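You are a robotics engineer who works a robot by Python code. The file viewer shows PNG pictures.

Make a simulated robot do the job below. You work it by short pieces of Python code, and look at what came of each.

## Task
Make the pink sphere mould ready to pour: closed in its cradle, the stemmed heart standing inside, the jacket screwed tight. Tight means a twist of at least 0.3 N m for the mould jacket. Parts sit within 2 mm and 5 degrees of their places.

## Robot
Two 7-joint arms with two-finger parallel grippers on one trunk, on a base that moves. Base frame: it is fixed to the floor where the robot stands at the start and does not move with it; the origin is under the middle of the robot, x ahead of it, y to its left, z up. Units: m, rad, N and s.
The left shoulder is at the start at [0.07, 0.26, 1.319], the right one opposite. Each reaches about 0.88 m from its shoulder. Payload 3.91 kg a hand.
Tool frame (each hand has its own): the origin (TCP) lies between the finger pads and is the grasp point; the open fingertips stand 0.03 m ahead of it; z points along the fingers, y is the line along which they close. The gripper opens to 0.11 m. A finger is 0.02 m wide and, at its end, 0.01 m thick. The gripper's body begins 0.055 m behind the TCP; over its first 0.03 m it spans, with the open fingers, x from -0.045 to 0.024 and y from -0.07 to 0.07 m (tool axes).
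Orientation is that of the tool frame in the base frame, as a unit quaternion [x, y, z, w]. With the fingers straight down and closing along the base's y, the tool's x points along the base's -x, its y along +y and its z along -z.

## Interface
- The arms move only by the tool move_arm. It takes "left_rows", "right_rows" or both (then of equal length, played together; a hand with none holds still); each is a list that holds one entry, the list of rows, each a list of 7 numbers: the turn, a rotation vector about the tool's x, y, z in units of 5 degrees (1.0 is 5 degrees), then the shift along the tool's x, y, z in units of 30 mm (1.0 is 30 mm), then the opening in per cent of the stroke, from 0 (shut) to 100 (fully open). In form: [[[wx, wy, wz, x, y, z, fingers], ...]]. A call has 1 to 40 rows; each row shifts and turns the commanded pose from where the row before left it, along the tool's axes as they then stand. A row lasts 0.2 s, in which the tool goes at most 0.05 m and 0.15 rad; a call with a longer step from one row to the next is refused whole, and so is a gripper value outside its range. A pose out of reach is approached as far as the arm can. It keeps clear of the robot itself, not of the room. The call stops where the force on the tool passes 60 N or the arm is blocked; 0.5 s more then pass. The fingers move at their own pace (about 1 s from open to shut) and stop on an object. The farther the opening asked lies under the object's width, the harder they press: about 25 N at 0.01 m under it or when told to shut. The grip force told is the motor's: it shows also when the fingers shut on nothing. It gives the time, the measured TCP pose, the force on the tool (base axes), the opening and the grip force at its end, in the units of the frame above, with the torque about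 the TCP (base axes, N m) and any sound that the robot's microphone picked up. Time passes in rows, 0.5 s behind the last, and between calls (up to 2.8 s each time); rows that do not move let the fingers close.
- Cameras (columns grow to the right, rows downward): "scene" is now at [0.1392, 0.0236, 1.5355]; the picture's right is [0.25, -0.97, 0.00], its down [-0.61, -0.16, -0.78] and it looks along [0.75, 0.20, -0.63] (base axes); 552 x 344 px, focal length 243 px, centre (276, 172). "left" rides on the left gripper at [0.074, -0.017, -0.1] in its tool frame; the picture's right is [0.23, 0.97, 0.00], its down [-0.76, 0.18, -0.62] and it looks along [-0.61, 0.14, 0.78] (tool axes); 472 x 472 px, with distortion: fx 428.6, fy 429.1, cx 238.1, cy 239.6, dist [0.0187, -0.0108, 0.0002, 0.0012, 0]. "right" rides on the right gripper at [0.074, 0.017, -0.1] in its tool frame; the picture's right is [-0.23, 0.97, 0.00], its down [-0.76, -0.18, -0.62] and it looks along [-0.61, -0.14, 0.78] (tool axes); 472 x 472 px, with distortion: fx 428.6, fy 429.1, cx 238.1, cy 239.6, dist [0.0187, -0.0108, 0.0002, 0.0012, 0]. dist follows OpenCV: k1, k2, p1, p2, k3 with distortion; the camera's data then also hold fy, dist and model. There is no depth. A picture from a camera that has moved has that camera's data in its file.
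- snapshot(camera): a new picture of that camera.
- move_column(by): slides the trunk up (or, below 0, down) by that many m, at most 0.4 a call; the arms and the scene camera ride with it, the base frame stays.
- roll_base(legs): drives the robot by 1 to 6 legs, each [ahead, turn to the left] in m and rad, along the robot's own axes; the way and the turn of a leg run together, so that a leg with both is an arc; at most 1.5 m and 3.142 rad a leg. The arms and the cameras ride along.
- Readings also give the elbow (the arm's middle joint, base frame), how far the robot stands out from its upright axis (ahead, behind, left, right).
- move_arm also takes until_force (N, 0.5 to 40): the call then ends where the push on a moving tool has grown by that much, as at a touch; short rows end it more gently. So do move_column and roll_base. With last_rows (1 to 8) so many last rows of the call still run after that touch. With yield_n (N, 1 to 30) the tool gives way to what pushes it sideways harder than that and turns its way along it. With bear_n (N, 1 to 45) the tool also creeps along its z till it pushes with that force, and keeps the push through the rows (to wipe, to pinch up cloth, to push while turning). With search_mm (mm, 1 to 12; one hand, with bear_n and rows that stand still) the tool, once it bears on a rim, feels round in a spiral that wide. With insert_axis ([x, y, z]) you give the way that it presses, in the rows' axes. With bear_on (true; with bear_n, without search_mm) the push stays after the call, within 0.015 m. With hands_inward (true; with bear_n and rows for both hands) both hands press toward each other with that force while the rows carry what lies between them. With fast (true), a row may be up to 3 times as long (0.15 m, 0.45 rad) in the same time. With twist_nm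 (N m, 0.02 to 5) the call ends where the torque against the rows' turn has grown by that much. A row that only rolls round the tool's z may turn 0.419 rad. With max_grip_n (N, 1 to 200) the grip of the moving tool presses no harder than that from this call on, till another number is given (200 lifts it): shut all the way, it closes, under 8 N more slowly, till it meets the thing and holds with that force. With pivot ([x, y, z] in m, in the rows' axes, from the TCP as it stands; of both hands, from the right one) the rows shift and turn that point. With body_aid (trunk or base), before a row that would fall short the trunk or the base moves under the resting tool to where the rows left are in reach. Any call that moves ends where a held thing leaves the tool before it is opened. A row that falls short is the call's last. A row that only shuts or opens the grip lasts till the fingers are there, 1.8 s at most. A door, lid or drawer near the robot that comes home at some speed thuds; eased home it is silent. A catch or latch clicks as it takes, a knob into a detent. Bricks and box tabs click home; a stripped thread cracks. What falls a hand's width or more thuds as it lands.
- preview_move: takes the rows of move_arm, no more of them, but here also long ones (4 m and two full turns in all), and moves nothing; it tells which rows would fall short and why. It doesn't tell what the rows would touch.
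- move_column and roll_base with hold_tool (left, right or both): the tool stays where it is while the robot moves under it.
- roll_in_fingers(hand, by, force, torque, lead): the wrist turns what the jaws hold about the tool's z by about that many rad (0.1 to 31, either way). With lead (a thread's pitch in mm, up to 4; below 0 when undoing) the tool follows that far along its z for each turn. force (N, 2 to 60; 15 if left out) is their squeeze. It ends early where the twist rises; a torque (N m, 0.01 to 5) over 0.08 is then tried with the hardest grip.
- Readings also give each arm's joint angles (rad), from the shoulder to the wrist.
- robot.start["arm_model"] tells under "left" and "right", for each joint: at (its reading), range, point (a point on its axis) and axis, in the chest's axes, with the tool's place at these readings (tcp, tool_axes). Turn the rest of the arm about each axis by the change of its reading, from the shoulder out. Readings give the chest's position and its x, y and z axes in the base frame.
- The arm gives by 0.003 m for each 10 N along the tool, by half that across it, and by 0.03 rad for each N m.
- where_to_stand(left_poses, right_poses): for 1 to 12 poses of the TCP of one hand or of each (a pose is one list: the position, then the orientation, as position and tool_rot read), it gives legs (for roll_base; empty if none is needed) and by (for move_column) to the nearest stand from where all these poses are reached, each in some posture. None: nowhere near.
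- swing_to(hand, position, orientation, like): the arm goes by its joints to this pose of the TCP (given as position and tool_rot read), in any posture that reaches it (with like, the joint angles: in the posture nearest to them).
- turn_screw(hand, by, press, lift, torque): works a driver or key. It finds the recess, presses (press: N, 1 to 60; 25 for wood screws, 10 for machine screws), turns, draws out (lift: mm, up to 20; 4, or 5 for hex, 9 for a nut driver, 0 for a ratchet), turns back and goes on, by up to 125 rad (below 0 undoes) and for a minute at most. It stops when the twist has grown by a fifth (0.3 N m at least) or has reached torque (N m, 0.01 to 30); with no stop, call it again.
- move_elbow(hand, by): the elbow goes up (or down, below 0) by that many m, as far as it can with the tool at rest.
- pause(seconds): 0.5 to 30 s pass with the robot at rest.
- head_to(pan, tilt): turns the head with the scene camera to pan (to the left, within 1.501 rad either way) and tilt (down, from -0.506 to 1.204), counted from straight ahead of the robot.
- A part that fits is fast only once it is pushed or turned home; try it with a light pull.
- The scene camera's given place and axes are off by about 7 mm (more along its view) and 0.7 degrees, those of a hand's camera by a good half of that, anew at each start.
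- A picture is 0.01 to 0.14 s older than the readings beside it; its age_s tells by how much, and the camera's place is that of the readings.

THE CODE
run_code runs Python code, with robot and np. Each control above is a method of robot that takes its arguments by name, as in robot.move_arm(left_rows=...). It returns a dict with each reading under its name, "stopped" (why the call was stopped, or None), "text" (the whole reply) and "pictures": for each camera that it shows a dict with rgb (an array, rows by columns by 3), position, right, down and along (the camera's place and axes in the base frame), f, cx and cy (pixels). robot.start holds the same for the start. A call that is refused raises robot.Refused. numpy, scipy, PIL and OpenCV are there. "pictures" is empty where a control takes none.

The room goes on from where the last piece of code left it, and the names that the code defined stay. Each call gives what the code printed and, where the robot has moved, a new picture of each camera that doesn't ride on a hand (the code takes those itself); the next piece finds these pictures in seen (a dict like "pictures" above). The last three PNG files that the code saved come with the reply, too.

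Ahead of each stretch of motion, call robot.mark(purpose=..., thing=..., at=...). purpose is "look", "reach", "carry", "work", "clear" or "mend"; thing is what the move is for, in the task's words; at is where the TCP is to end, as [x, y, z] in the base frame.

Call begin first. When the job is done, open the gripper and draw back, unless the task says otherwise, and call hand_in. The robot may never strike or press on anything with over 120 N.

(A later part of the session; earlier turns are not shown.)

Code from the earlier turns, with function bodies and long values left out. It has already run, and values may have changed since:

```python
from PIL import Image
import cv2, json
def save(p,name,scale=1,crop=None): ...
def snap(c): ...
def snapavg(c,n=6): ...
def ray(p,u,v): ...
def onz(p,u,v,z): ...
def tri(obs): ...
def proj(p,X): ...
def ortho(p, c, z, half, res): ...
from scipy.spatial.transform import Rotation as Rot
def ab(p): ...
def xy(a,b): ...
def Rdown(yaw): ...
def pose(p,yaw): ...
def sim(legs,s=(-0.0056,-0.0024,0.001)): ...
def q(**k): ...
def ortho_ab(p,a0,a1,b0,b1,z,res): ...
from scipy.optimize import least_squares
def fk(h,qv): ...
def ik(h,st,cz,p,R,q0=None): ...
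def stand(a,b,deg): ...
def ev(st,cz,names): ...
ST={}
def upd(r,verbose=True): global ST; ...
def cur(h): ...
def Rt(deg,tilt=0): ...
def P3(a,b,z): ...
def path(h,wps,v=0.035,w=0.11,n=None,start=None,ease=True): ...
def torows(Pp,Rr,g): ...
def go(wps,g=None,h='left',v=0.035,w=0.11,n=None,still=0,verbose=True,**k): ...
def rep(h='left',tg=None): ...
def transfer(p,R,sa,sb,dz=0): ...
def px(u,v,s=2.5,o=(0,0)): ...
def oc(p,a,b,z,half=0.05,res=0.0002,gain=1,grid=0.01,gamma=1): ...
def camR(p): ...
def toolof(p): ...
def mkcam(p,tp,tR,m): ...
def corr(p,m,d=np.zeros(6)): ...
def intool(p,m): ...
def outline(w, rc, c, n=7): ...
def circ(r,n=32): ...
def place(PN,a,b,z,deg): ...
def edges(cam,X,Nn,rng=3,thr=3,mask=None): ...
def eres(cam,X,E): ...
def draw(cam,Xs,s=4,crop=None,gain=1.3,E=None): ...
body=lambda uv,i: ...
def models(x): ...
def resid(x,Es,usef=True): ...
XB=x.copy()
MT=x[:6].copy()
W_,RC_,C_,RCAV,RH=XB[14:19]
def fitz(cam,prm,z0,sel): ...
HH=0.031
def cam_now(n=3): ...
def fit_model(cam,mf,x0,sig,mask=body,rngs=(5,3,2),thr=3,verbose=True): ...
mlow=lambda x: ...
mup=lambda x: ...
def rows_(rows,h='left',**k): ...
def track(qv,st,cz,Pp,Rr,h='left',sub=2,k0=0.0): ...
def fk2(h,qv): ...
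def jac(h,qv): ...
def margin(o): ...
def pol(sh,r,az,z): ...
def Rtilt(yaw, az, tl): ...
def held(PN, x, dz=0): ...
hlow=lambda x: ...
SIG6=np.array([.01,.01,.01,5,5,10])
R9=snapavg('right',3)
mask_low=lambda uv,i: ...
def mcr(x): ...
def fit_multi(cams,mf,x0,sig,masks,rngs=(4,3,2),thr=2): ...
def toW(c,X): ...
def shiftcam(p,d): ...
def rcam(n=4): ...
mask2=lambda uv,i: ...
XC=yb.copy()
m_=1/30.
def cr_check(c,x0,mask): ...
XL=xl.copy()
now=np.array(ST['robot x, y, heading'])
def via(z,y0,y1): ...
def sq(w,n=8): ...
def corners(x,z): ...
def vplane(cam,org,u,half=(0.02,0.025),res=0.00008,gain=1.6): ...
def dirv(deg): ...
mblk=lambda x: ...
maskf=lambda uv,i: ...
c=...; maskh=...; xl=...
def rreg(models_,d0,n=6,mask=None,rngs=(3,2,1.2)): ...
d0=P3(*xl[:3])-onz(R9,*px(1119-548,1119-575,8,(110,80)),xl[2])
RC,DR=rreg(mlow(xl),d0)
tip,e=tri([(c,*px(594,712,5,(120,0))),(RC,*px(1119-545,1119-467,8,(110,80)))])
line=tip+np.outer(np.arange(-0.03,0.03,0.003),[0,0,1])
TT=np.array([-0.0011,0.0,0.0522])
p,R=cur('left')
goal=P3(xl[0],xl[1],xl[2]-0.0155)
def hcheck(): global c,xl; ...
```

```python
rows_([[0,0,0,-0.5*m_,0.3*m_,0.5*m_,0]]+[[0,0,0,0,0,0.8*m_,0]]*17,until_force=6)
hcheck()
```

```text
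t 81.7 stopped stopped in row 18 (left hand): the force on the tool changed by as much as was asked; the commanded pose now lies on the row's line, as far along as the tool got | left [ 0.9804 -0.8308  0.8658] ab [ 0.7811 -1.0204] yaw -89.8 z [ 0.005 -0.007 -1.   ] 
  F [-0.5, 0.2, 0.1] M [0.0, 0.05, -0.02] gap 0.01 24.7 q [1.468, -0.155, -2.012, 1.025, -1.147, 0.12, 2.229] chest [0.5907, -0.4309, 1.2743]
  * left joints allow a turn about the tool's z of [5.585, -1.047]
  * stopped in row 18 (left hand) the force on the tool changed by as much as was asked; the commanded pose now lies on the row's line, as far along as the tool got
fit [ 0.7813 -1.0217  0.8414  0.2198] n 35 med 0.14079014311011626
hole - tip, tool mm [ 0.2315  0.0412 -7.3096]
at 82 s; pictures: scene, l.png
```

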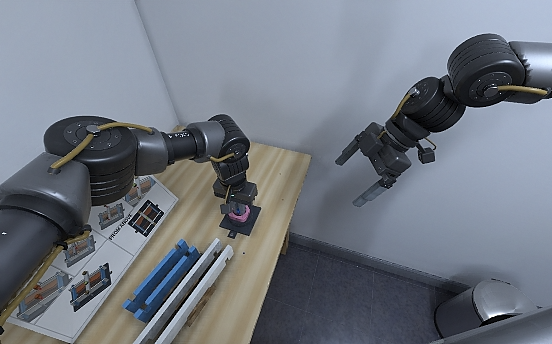

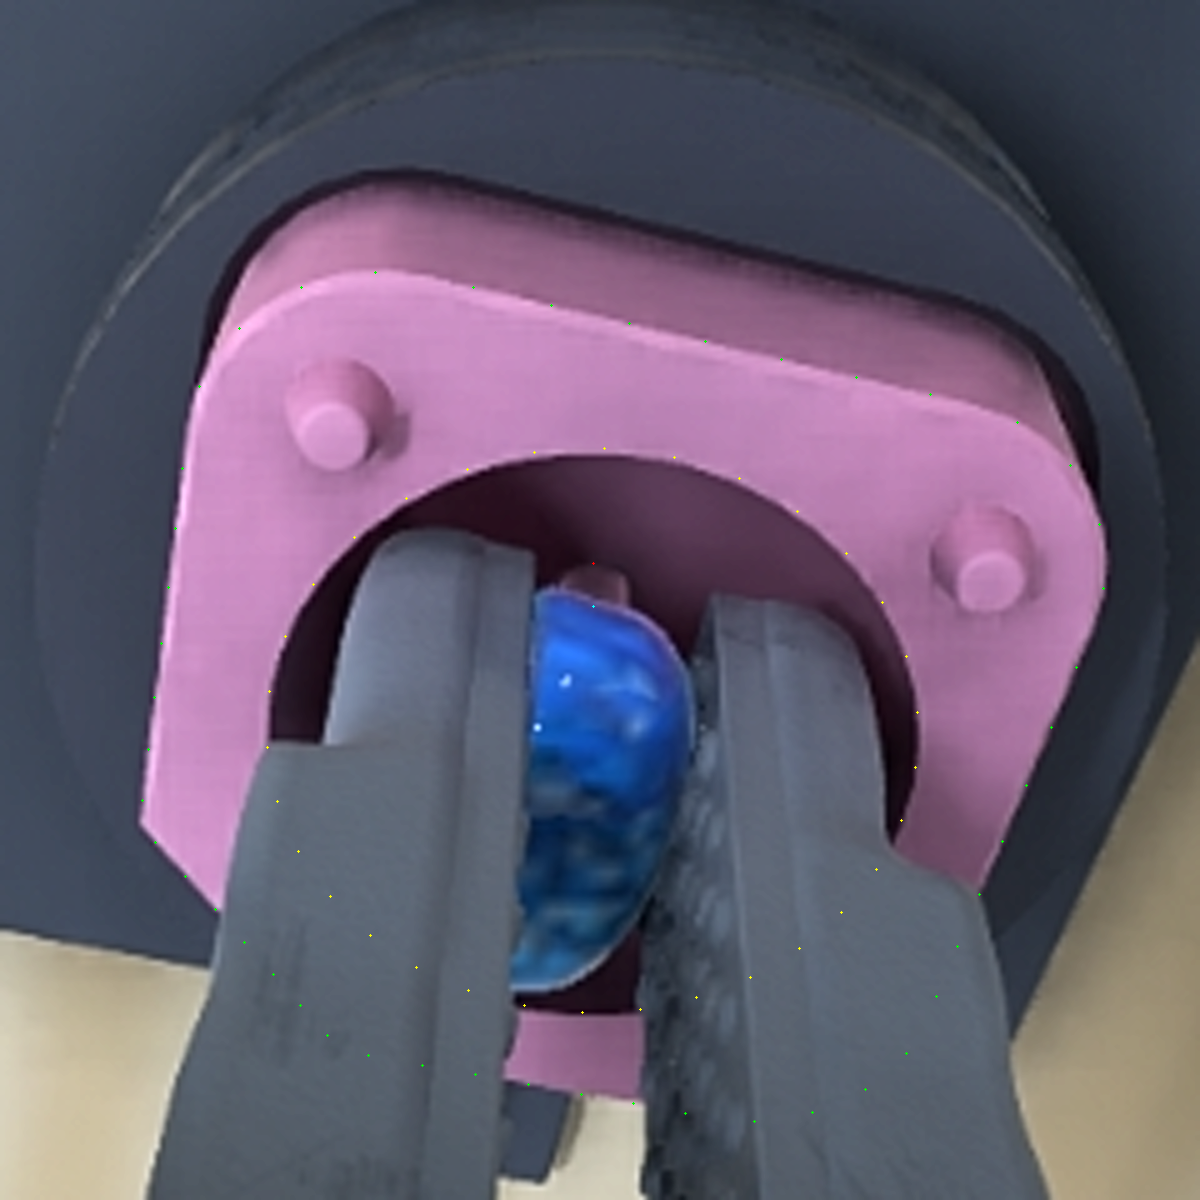

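```python
robot.mark(purpose="clear",thing="stemmed heart",at=list(map(float,cur('left')[0]+[0,0,0.045])))
rows_([[0,0,0,0,0,0,12.3],[0,0,0,0,0,-2*m_,12.3],[0,0,0,0,0,-3*m_,12.3],[0,0,0,0,0,-4*m_,12.3],[0,0,0,0,0,-5*m_,15.2],[0,0,0,0,0,-7*m_,15.2],[0,0,0,0,0,-8*m_,20],[0,0,0,0,0,-9*m_,30],[0,0,0,0,0,-7*m_,42]])
C15=c=cam_now(6)
xl=fit_model(c,mlow,[XC[0],XC[1],XL[2],XL[3]],np.array([.003,.003,.002,2]),rngs=(8,5,3,2))
line=P3(*xl[:3])+np.outer(np.arange(-0.021,0.0211,0.003),[0,0,1])
Image.fromarray(draw(c,[q_[0] for q_ in mlow(xl)]+[line],5,(120,0,360,240),1.5)).save('l.png')
RC,DR=rreg(mlow(xl),DR)
Image.fromarray(draw(RC,[line],12,(140,110,225,205),1.2)[::-1,::-1]).save('r.png')
```

```text
t 84.0 stopped None | left [ 0.9812 -0.8318  0.9108] ab [ 0.7817 -1.0216] yaw -89.7 z [ 0.007 -0.008 -1.   ] 
  F [-0.2, 0.3, -0.9] M [-0.04, 0.01, 0.05] gap 0.0465 0.0 q [1.543, -0.127, -1.95, 1.107, -1.216, 0.131, 2.265] chest [0.5908, -0.431, 1.2743]
  * left joints allow a turn about the tool's z of [5.585, -0.873]
fit [ 0.7817 -1.0217  0.8418  0.1907] n 82 med 0.18357749836674223
right shift [ 0.0013 -0.0033 -0.0004]
at 84 s; pictures: scene, l.png, r.png
```

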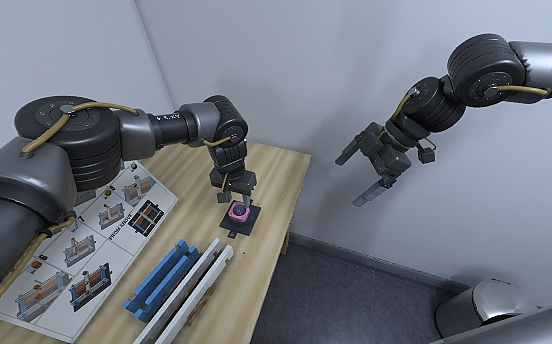

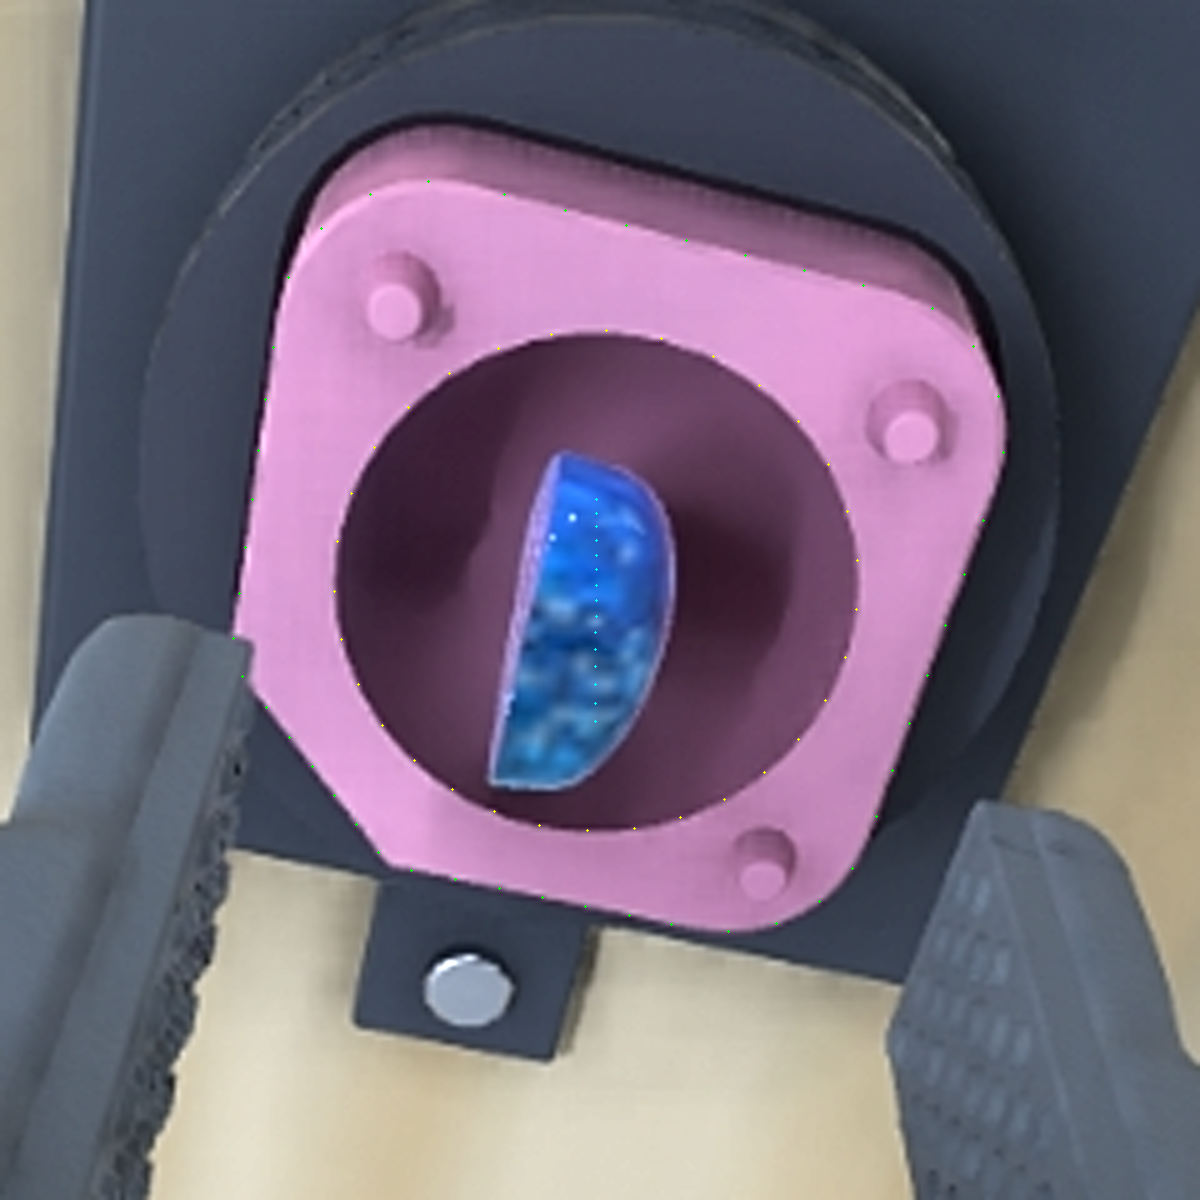

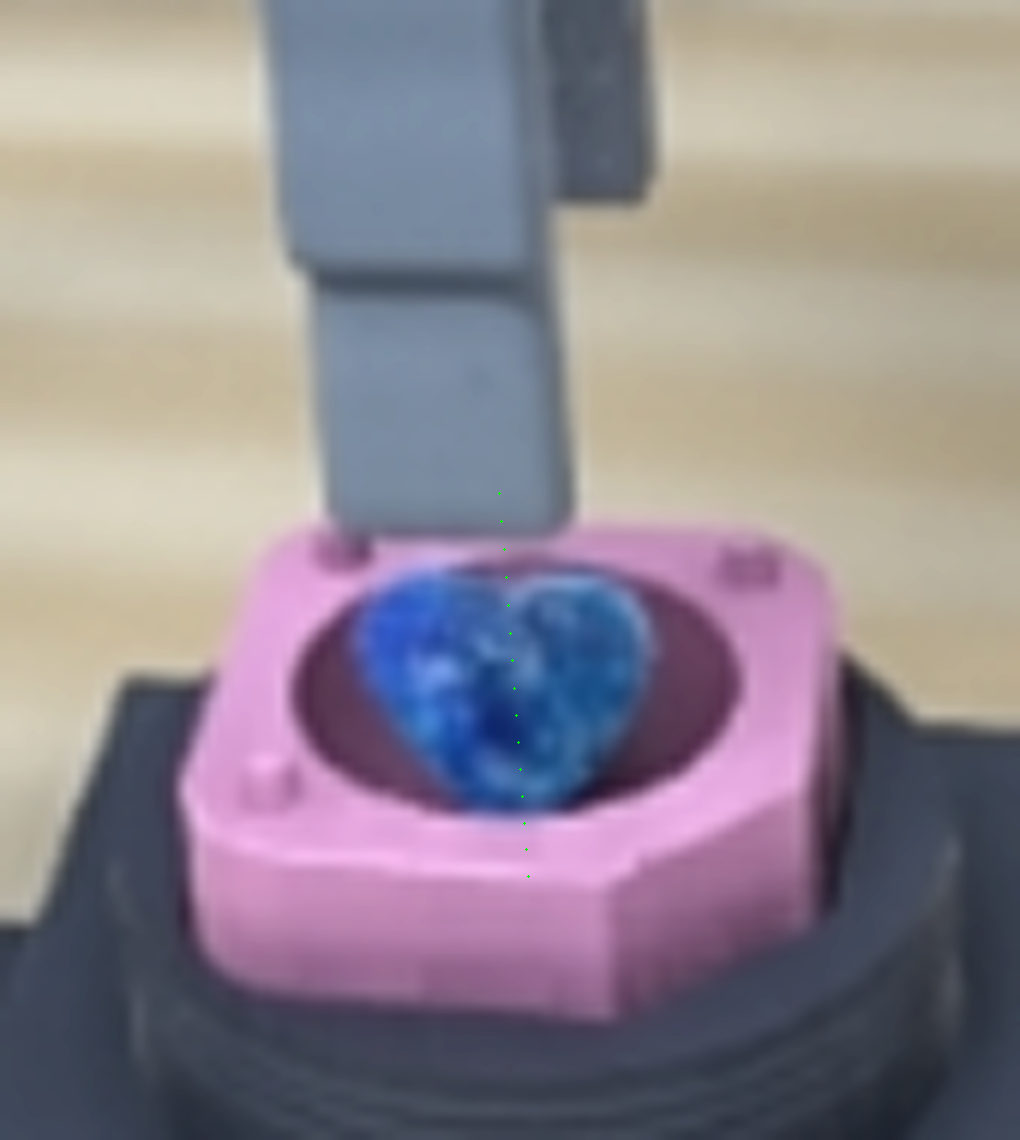

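```python
XU=XB[10:14].copy();Rg=Rt(XU[3]-90)
lw=[(P3(0.79,-1.0,0.935),Rt(-92))]+via(0.946,-90,-145)[:3]+[(P3(1.055,-0.27,0.946),Rt(-140)),(P3(XU[0],XU[1]-0.05,0.935),Rt(-170)),(P3(XU[0],XU[1],0.895),Rg)]
PR=path('left',lw+[(P3(XU[0],XU[1],0.84),Rg)],v=0.036);o=track(ST['left_joint angles'],now,1.273,*PR);print(margin(o).round(2),o[:,7].max().round(3),o[-1])
t=robot.preview_move(left_rows=[torows(*PR,70)])['text'];print(len(o),t)
if t.startswith('every'):
    robot.mark(purpose="reach",thing="upper half of the pink sphere mould",at=list(map(float,P3(XU[0],XU[1],0.841))))
    go(lw,v=0.036,g=(45,74))
    C16=c=cam_now(5);Y=None
    xu=fit_model(c,mup,XU,np.array([.003,.003,.002,2]),rngs=(8,5,3,2))
    Image.fromarray(draw(c,[q_[0] for q_ in mup(xu)],2.5,None,1.5)).save('l.png')
```

```text
[1.18 0.15 0.32 0.11 0.   1.78 0.63] 0.002 [ 1.7847  2.2707 -2.2445  0.8823 -1.0825  0.2025 -1.7756  0.    ]
34 every row is in reach
t 91.0 stopped None | left [1.0345 0.2357 0.897 ] ab [1.061  0.0101] yaw -175.0 z [-0.006  0.001 -1.   ] 
  F [0.5, 0.1, 0.8] M [0.02, 0.04, 0.01] gap 0.0815 0.0 q [1.379, 2.211, -2.311, 1.119, -0.773, 0.454, -1.433] chest [0.5909, -0.4309, 1.2744]
  err mm [4.5 0.5 2. ] deg [ 0.06  0.36 -0.1 ]
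  * left joints allow a turn about the tool's z of [1.92, -4.887]
fit [  1.055    0.0119   0.8284 -84.6541] n 64 med 0.1944428976712855
at 91 s; pictures: scene, l.png
```

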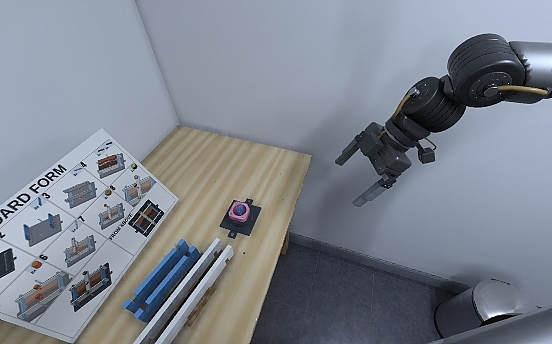

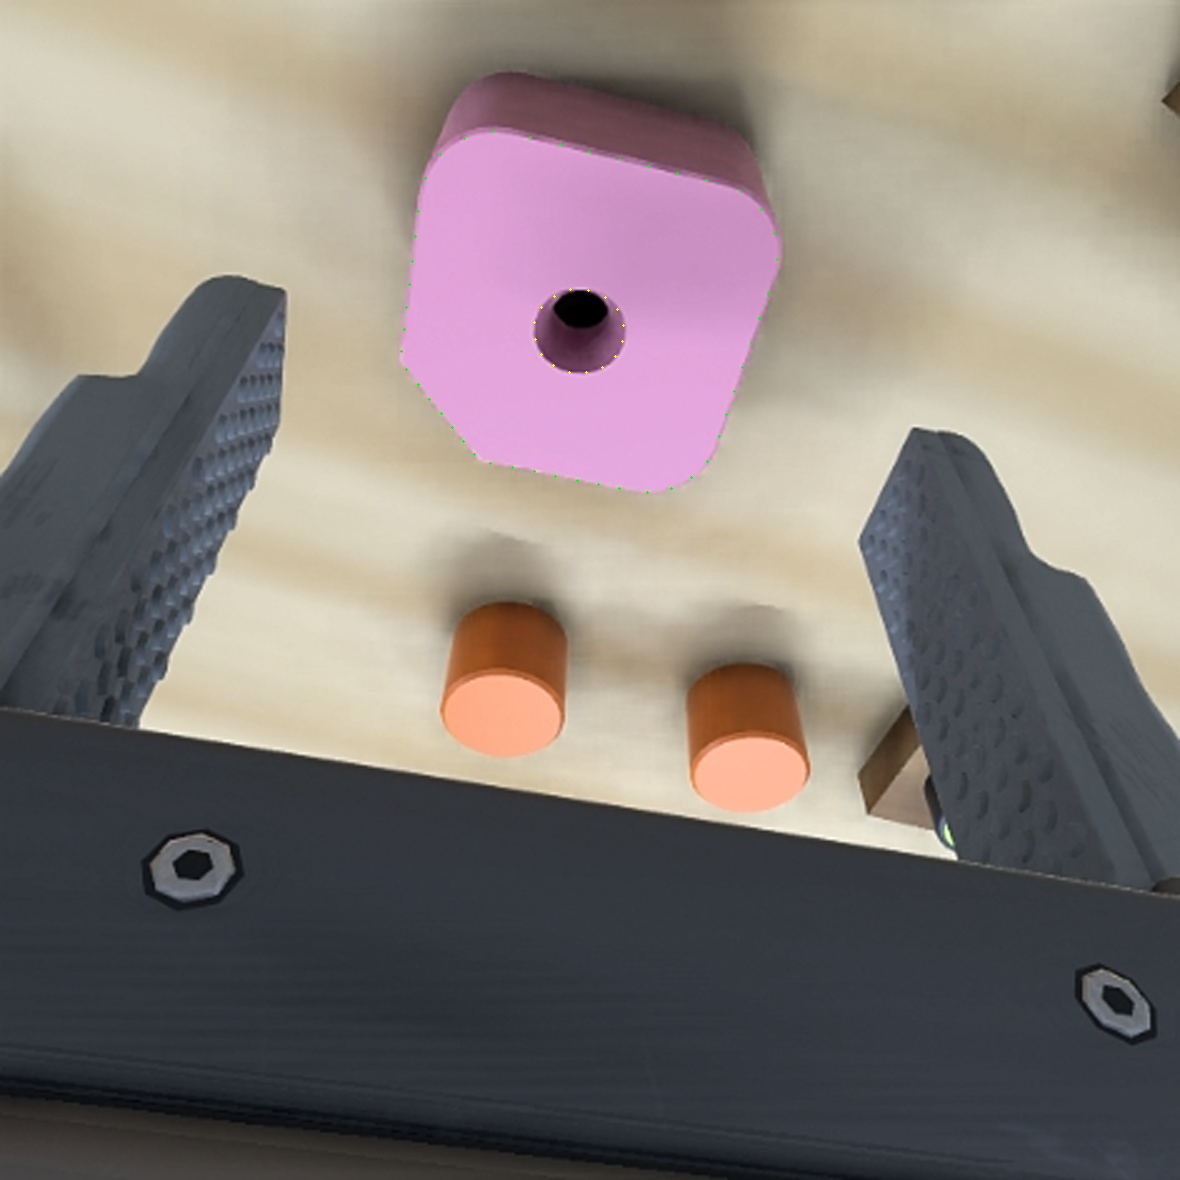

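```python
Rg=Rt(xu[3]-90);pg=P3(xu[0],xu[1],xu[2]+0.011)
w_=[(pg+[0,0,0.03],Rg),(pg,Rg)]
print(robot.preview_move(left_rows=[torows(*path('left',w_,v=0.012),70)])['text'])
go(w_,v=0.012,g=(74,66))
hup=lambda x:[held(outline(W_,RC_,C_),x),held(circ(RH,16),x)]
c=cam_now();xu=fit_model(c,mup,xu,np.array([.003,.003,.002,2]),rngs=(8,5,3,2))
it=c['tR'].inv().apply(P3(*xu[:3])-c['tp']);print('in tool',it)
Image.fromarray(draw(c,[q_[0] for q_ in mup(xu)],2,None,1.4)).save('l.png')
```

```text
every row is in reach
t 92.7 stopped None | left [1.0267 0.2362 0.8407] ab [1.0534 0.0122] yaw -174.6 z [ 0.  0. -1.] 
  F [0.1, 0.2, -0.5] M [0.01, -0.01, -0.03] gap 0.0738 0.1 q [1.644, 2.213, -2.447, 0.963, -0.833, 0.389, -1.557] chest [0.5908, -0.4307, 1.2741]
  err mm [-1.6  0.1  1.3] deg [0.   0.   0.08]
  * left joints allow a turn about the tool's z of [1.571, -6.283]
fit [  1.0553   0.0119   0.8307 -84.5655] n 62 med 0.17576794120914155
in tool [0.0018 0.0006 0.01  ]
at 93 s; pictures: scene, l.png
```

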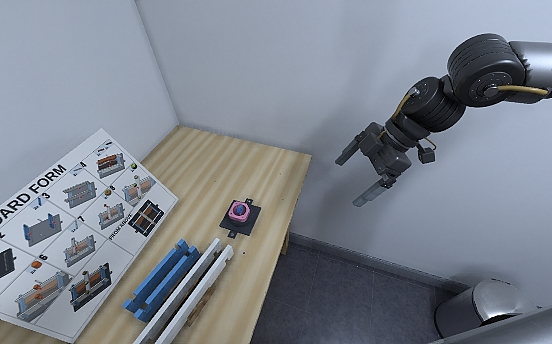

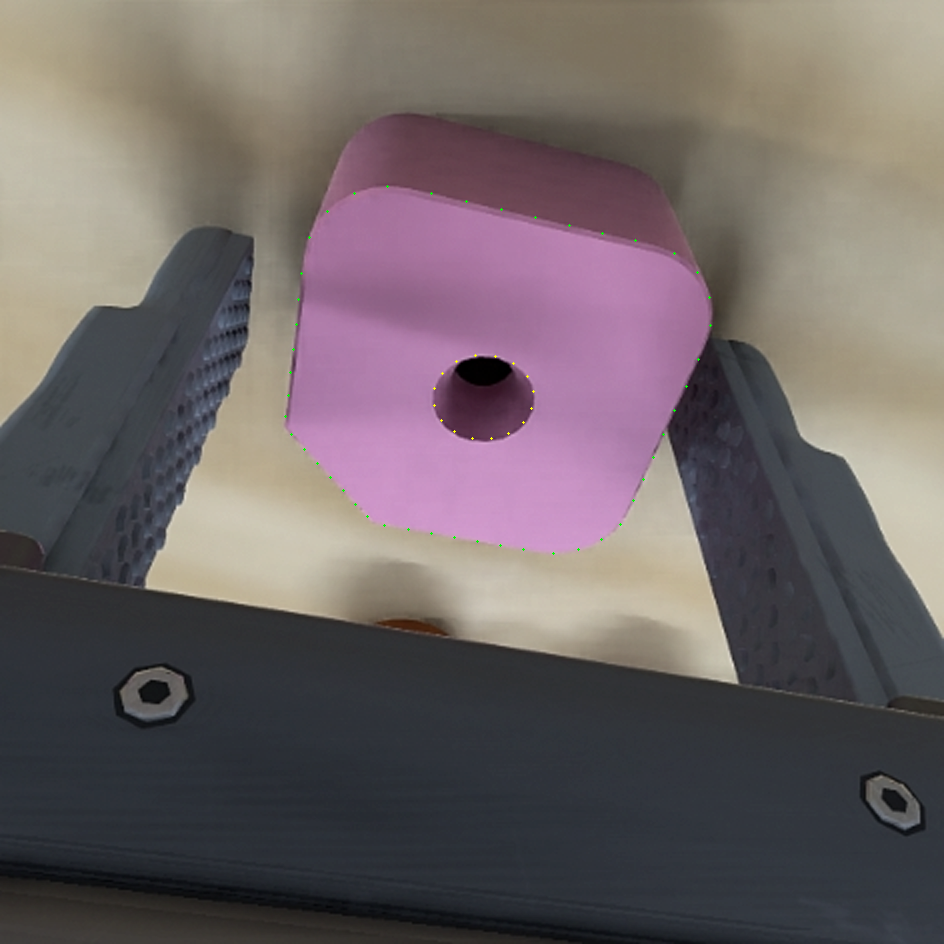

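```python
rows_([[0,0,0,0,0,0,0]])
c=cam_now();u0=fit_model(intool(c,MT),hup,[it[0],0,it[2],0,0,90],SIG6,rngs=(8,5,3,2))
robot.mark(purpose="carry",thing="upper half of the pink sphere mould",at=list(map(float,P3(xl[0],xl[1],0.883))))
p,R=cur('left');go([(p+[0,0,0.025],R)],v=0.008)
c=cam_now();u1=fit_model(intool(c,MT),hup,u0,SIG6,rngs=(8,5,3,2))
Rp=Rt(0.25-90);pp=P3(0.7813,-1.0221,0.903)-Rp.apply([u1[0],u1[1],0])
lw=[(P3(1.053,0.0,0.91),Rt(-172)),(P3(1.05,-0.12,0.944),Rt(-158)),(P3(1.05,-0.28,0.944),Rt(-143))]+via(0.942,-90,-145)[:3][::-1]+[(pp+[0.005,0.015,0.028],Rp),(pp,Rp)]
PR=path('left',lw,v=0.035);t=robot.preview_move(left_rows=[torows(*PR,0)])['text'];o=track(ST['left_joint angles'],now,1.273,*PR);print(len(o),t,margin(o).round(2),o[:,7].max().round(3))
if t.startswith('every') and o[:,7].max()<0.008 and ST['left_finger_gap']>0.05 and np.linalg.norm(u1[:3]-u0[:3])<0.001:
    go(lw,v=0.035)
    C17=c=cam_now(6);u2=fit_model(intool(c,MT),hup,u1,SIG6,rngs=(8,5,3,2))
    Image.fromarray(draw(c,[q_[0] for q_ in mlow(xl)],4,(90,0,390,290),1.4)).save('l.png')
    Image.fromarray(draw(rcam(),[],8,(110,80,250,220),1.2)[::-1,::-1]).save('r.png')
```

```text
t 93.8 stopped None | left [1.0269 0.2362 0.8405] ab [1.0536 0.0122] yaw -174.6 z [ 0.    -0.002 -1.   ] 
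  F [0.5, -0.4, 0.1] M [-0.01, -0.04, -0.01] gap 0.0558 24.7 q [1.646, 2.213, -2.449, 0.96, -0.833, 0.393, -1.559] chest [0.591, -0.4307, 1.2741]
  * left_mean force [-0.36, -0.27, 0.31]
  * right_mean force [0.19, 0.09, -0.04]
  * left joints allow a turn about the tool's z of [1.571, -6.283]
fit [ 0.0018  0.      0.0098  0.2147  0.1092 89.9232] n 66 med 0.16134076196622443
t 95.2 stopped None | left [1.0272 0.2371 0.8643] ab [1.0541 0.013 ] yaw -174.6 z [ 0.    -0.002 -1.   ] 
  F [-0.4, -0.2, -1.1] M [0.03, 0.02, 0.01] gap 0.0558 25.0 q [1.587, 2.238, -2.325, 1.002, -0.909, 0.365, -1.587] chest [0.5909, -0.4305, 1.2744]
  err mm [ 0.3  0.9 -1.2] deg [0. 0. 0.]
  * left joints allow a turn about the tool's z of [1.745, -5.061]
fit [ 0.0008  0.0001  0.0105 -0.2081  0.8407 90.1966] n 65 med 0.2054283395216309
34 every row is in reach [1.44 0.17 0.33 0.12 0.07 1.67 0.67] 0.0
at 95 s; pictures: scene
```

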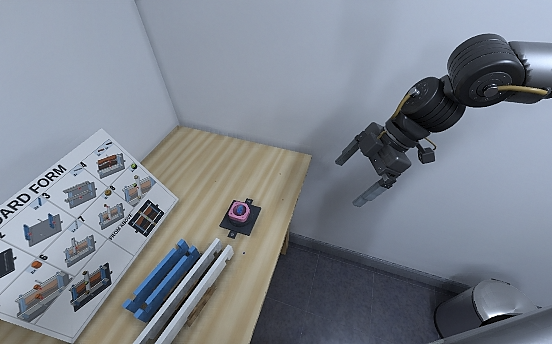

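```python
Image.fromarray(draw(intool(c,MT),[q_[0] for q_ in hup(u0)+hup(u1)],5,(120,40,380,290),1.4)).save('l.png')
```

```text
at 95 s; pictures: l.png
```

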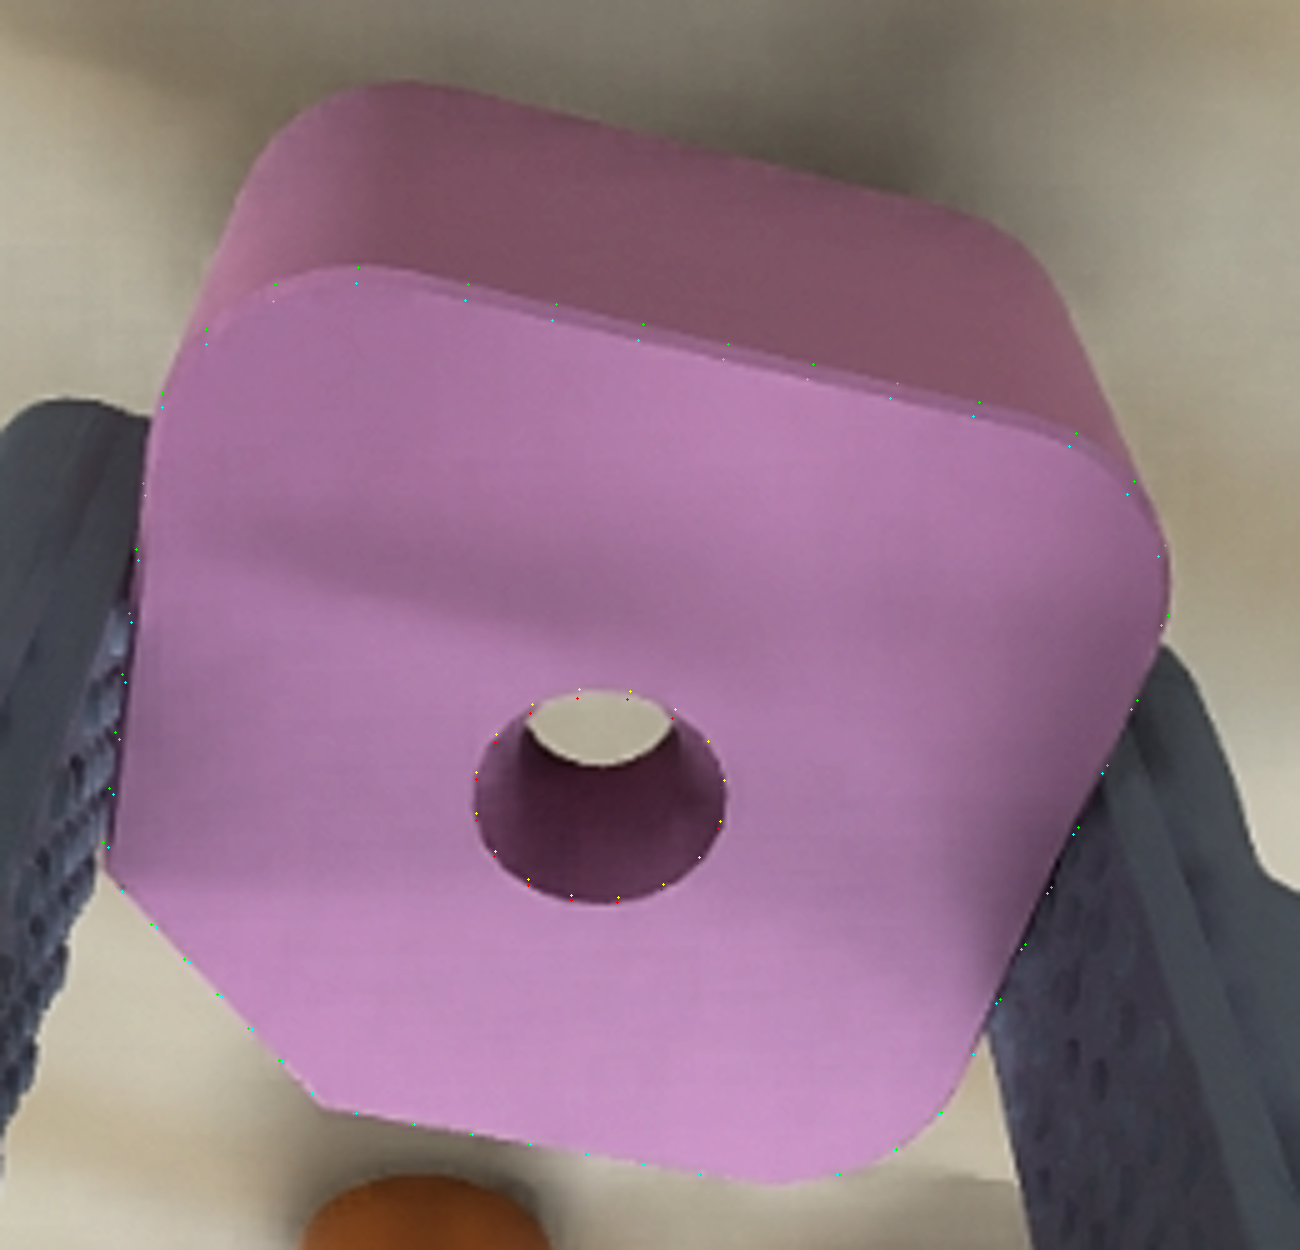

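```python
go(lw,v=0.035)
C17=c=cam_now(6);u2=fit_model(intool(c,MT),hup,u0,SIG6,rngs=(3,2))
Image.fromarray(draw(c,[q_[0] for q_ in mlow(xl)],4,(90,0,390,290),1.4)).save('l.png')
Image.fromarray(draw(rcam(),[],8,(110,80,250,220),1.2)[::-1,::-1]).save('r.png')
```

```text
t 102.4 stopped None | left [ 0.9753 -0.8345  0.8995] ab [ 0.7753 -1.023 ] yaw -90.4 z [-0.     0.003 -1.   ] 
  F [0.1, -0.8, -0.8] M [-0.03, 0.02, -0.04] gap 0.0558 24.5 q [1.539, -0.161, -2.014, 1.073, -1.168, 0.176, 2.267] chest [0.5903, -0.4328, 1.2761]
  err mm [-5.7 -1.3 -3.5] deg [ 0.16  0.02 -0.61]
  * left joints allow a turn about the tool's z of [5.585, -0.873]
fit [ 0.0014 -0.      0.0106 -0.1257 -0.3882 90.2472] n 67 med 0.192722096518092
at 102 s; pictures: scene, l.png, r.png
```

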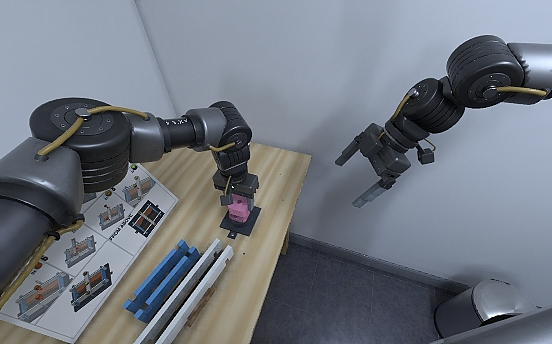

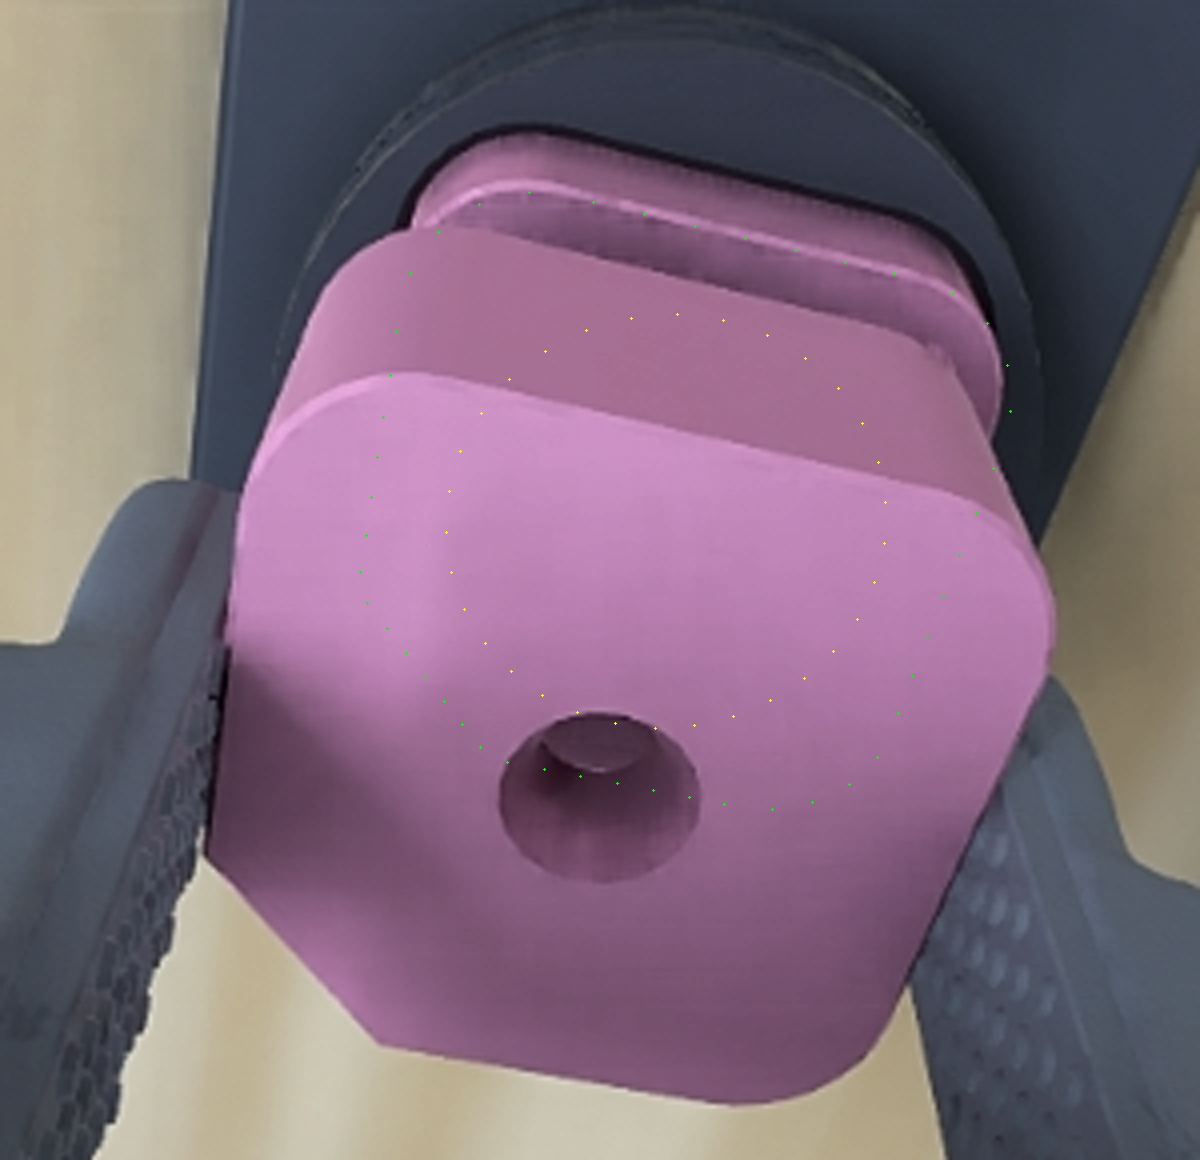

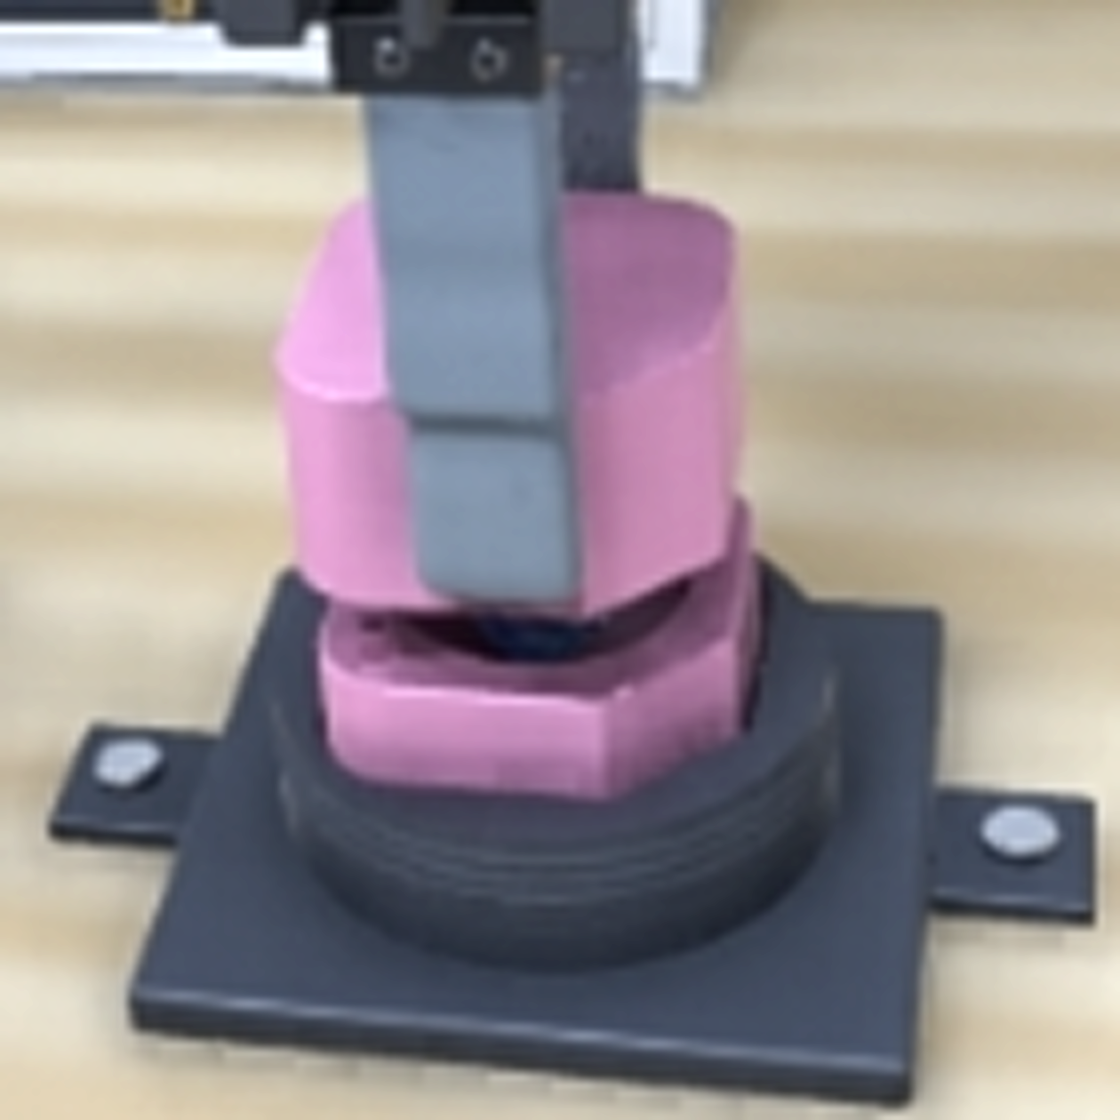

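```python
U=np.array([0.0014,0,0.0103,0,0,90.1])
p,R=cur('left');Rp=Rot.from_euler('z',0.5,degrees=True)*R
go([(P3(0.7809,-1.0217,0.841+0.0075+HH)-Rp.apply(U[:3]),Rp)],n=3)
def ucheck():
    global c,RC,DR
    c=cam_now(6)
    bot=toW(c,held(outline(W_,RC_,C_,15),U,-HH)[0]);top=toW(c,held(outline(W_,RC_,C_,15),U)[0])
    hull=cv2.convexHull(proj(c,np.r_[bot,top]).astype(np.float32))
    mk=lambda uv,i: cv2.pointPolygonTest(hull,(float(uv[0]),float(uv[1])),True)<-2.5 and mask2(uv,i)
    xk=fit_model(c,lambda x:mcr(np.r_[x,XC[4:]])[1:],XC[:4],np.array([.002,.002,.0002,1]),mask=mk,rngs=(4,2,1.2),thr=2)
    ctr=toW(c,U[:3]+[0,0,HH]);print('upper bottom',ab(ctr),ctr[2],'pocket-upper mm (a,b)',(xk[:2]-ab(ctr))*1000)
    drop=bot.copy();drop[:,2]=0.841
    Image.fromarray(draw(c,[bot,drop,mcr(np.r_[xk,XC[4:]])[1][0]],7,(140,20,370,160),1.5)).save('l.png')
    Image.fromarray(draw(rcam(),[],12,(135,105,225,205),1.1)[::-1,::-1]).save('r.png')
ucheck()
```

```text
t 103.5 stopped None | left [ 0.9825 -0.8329  0.8901] ab [ 0.7827 -1.0229] yaw -89.3 z [-0.002  0.004 -1.   ] 
  F [0.5, -0.3, -1.1] M [-0.04, -0.01, 0.02] gap 0.0558 25.3 q [1.52, -0.154, -2.021, 1.052, -1.159, 0.169, 2.26] chest [0.5901, -0.4328, 1.2761]
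  err mm [1.7 0.6 0.3] deg [0.07 0.09 0.56]
  * left joints allow a turn about the tool's z of [5.585, -0.873]
fit [ 0.7819 -1.0235  0.8273  0.0616] n 15 med 0.08765412847570289
upper bottom [ 0.7826 -1.0214] 0.8488065342086628 pocket-upper mm (a,b) [-0.7658 -2.0887]
at 103 s; pictures: scene, l.png, r.png
```

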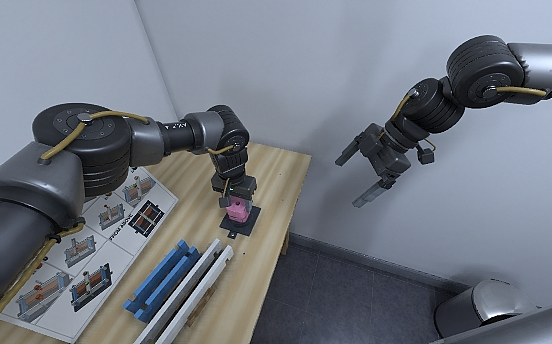

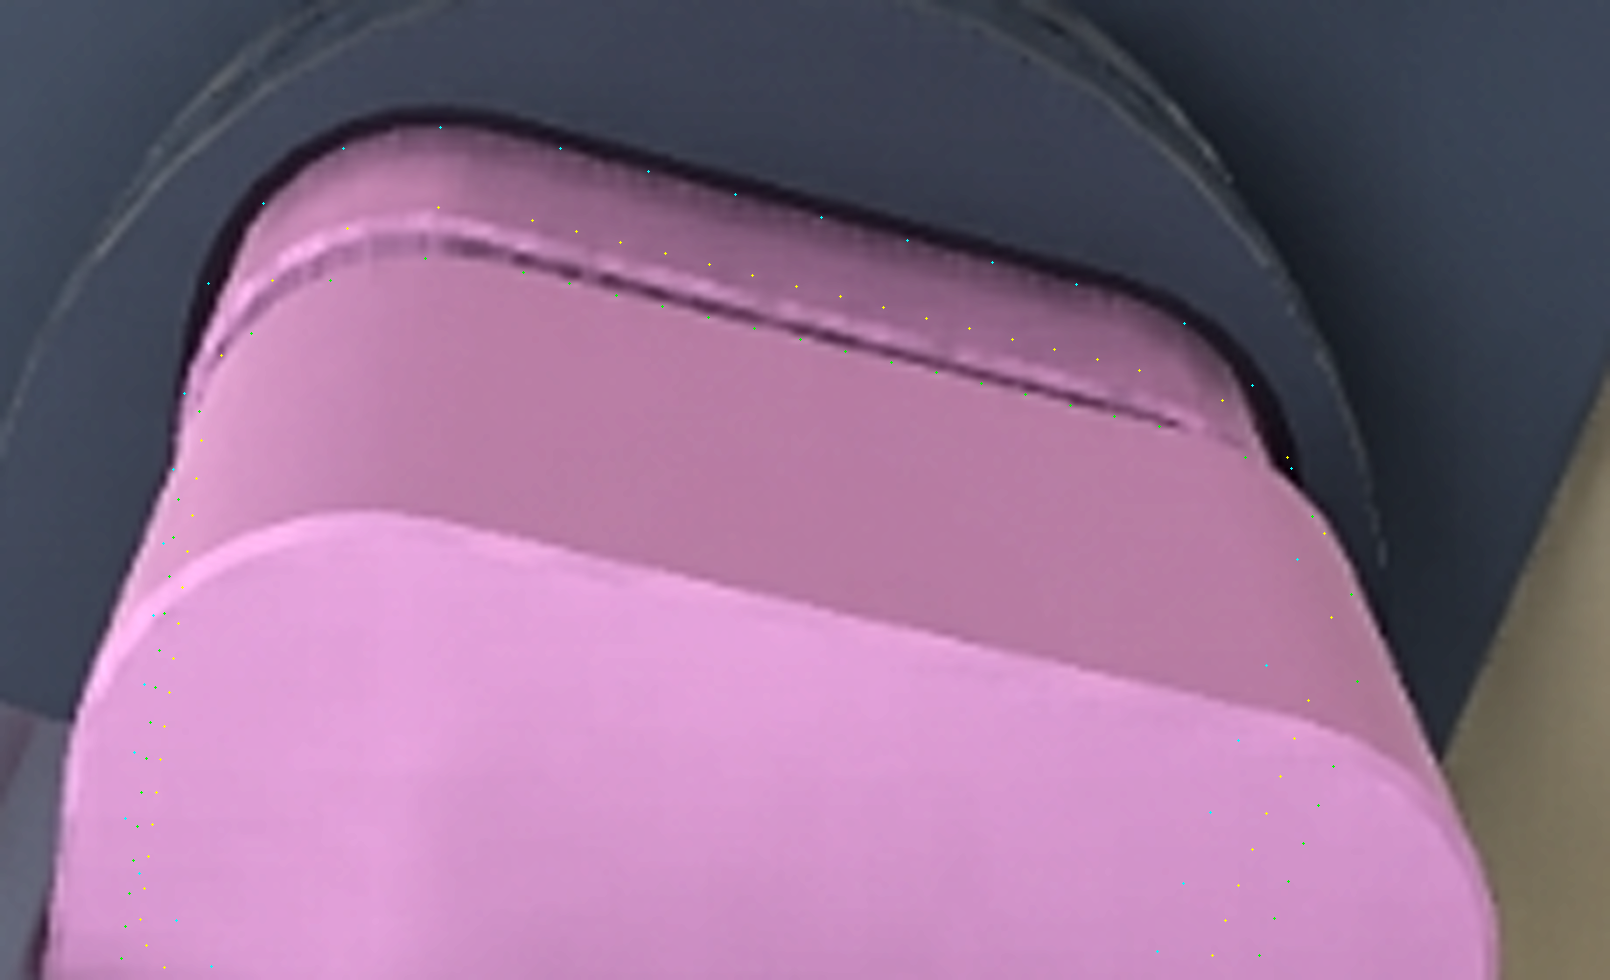

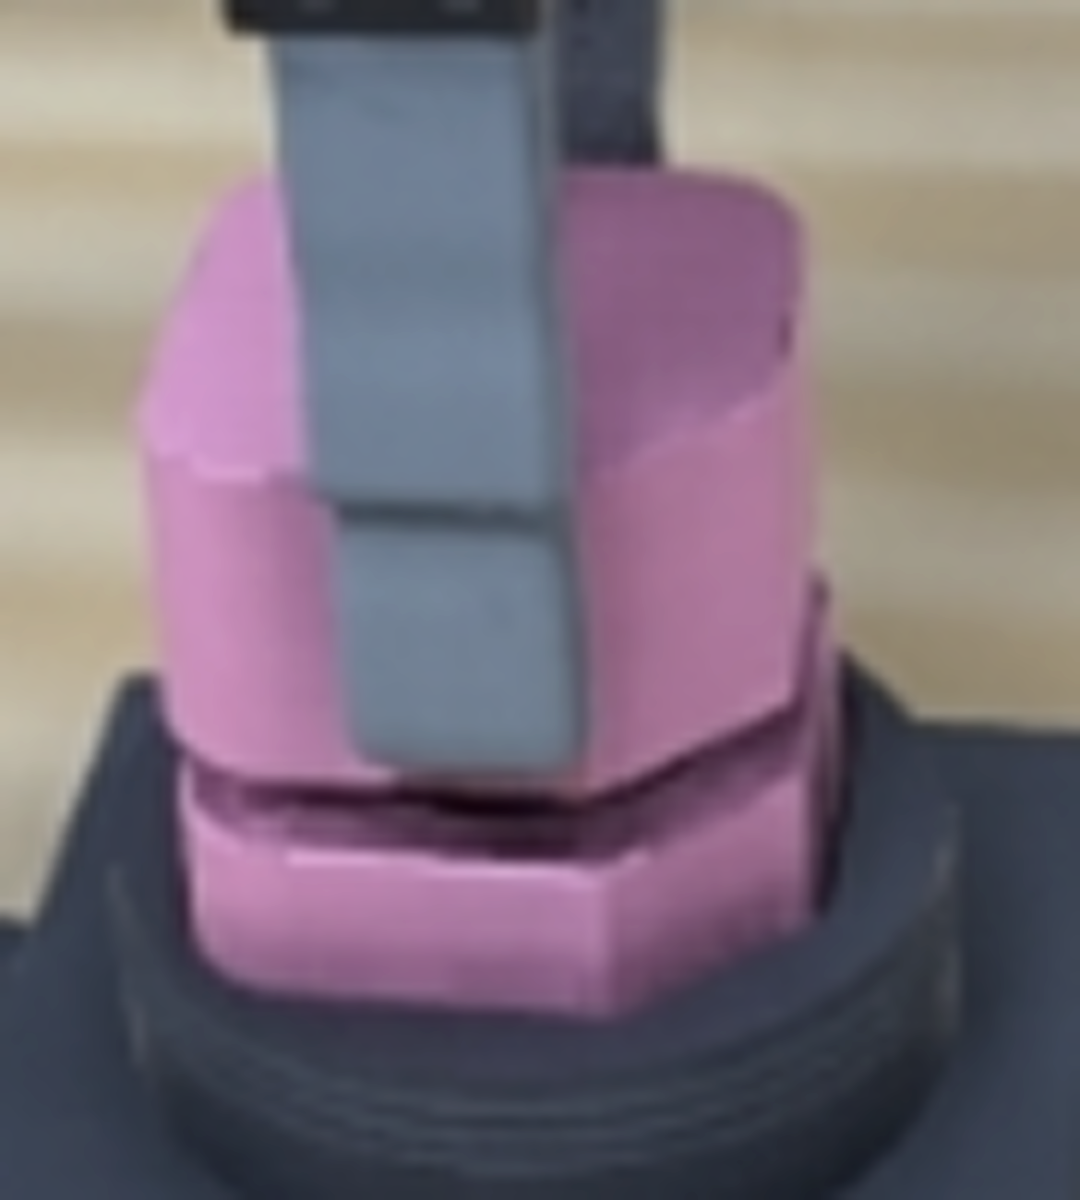

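```python
rows_([[0,0,0.1,-1.0*m_,-0.8*m_,0.7*m_,0]]+[[0,0,0,0,0,0.9*m_,0]]*15,until_force=12)
ucheck()
```

```text
t 106.1 stopped stopped in row 11 (left hand): the force on the tool changed by as much as was asked; the commanded pose now lies on the row's line, as far along as the tool got | left [ 0.9837 -0.8347  0.887 ] ab [ 0.7835 -1.025 ] yaw -89.8 z [-0.     0.003 -1.   ] 
  F [0.6, 0.1, 0.4] M [-0.02, -0.06, 0.03] gap 0.0558 24.6 q [1.513, -0.162, -2.028, 1.026, -1.157, 0.176, 2.239] chest [0.5899, -0.4325, 1.276]
  * left joints allow a turn about the tool's z of [5.585, -0.873]
  * stopped in row 11 (left hand) the force on the tool changed by as much as was asked; the commanded pose now lies on the row's line, as far along as the tool got
fit [ 0.7814 -1.0233  0.8273  0.0746] n 16 med 0.08266934205961628
upper bottom [ 0.7835 -1.0234] 0.845704100859961 pocket-upper mm (a,b) [-2.0852  0.1513]
at 106 s; pictures: scene, l.png, r.png
```

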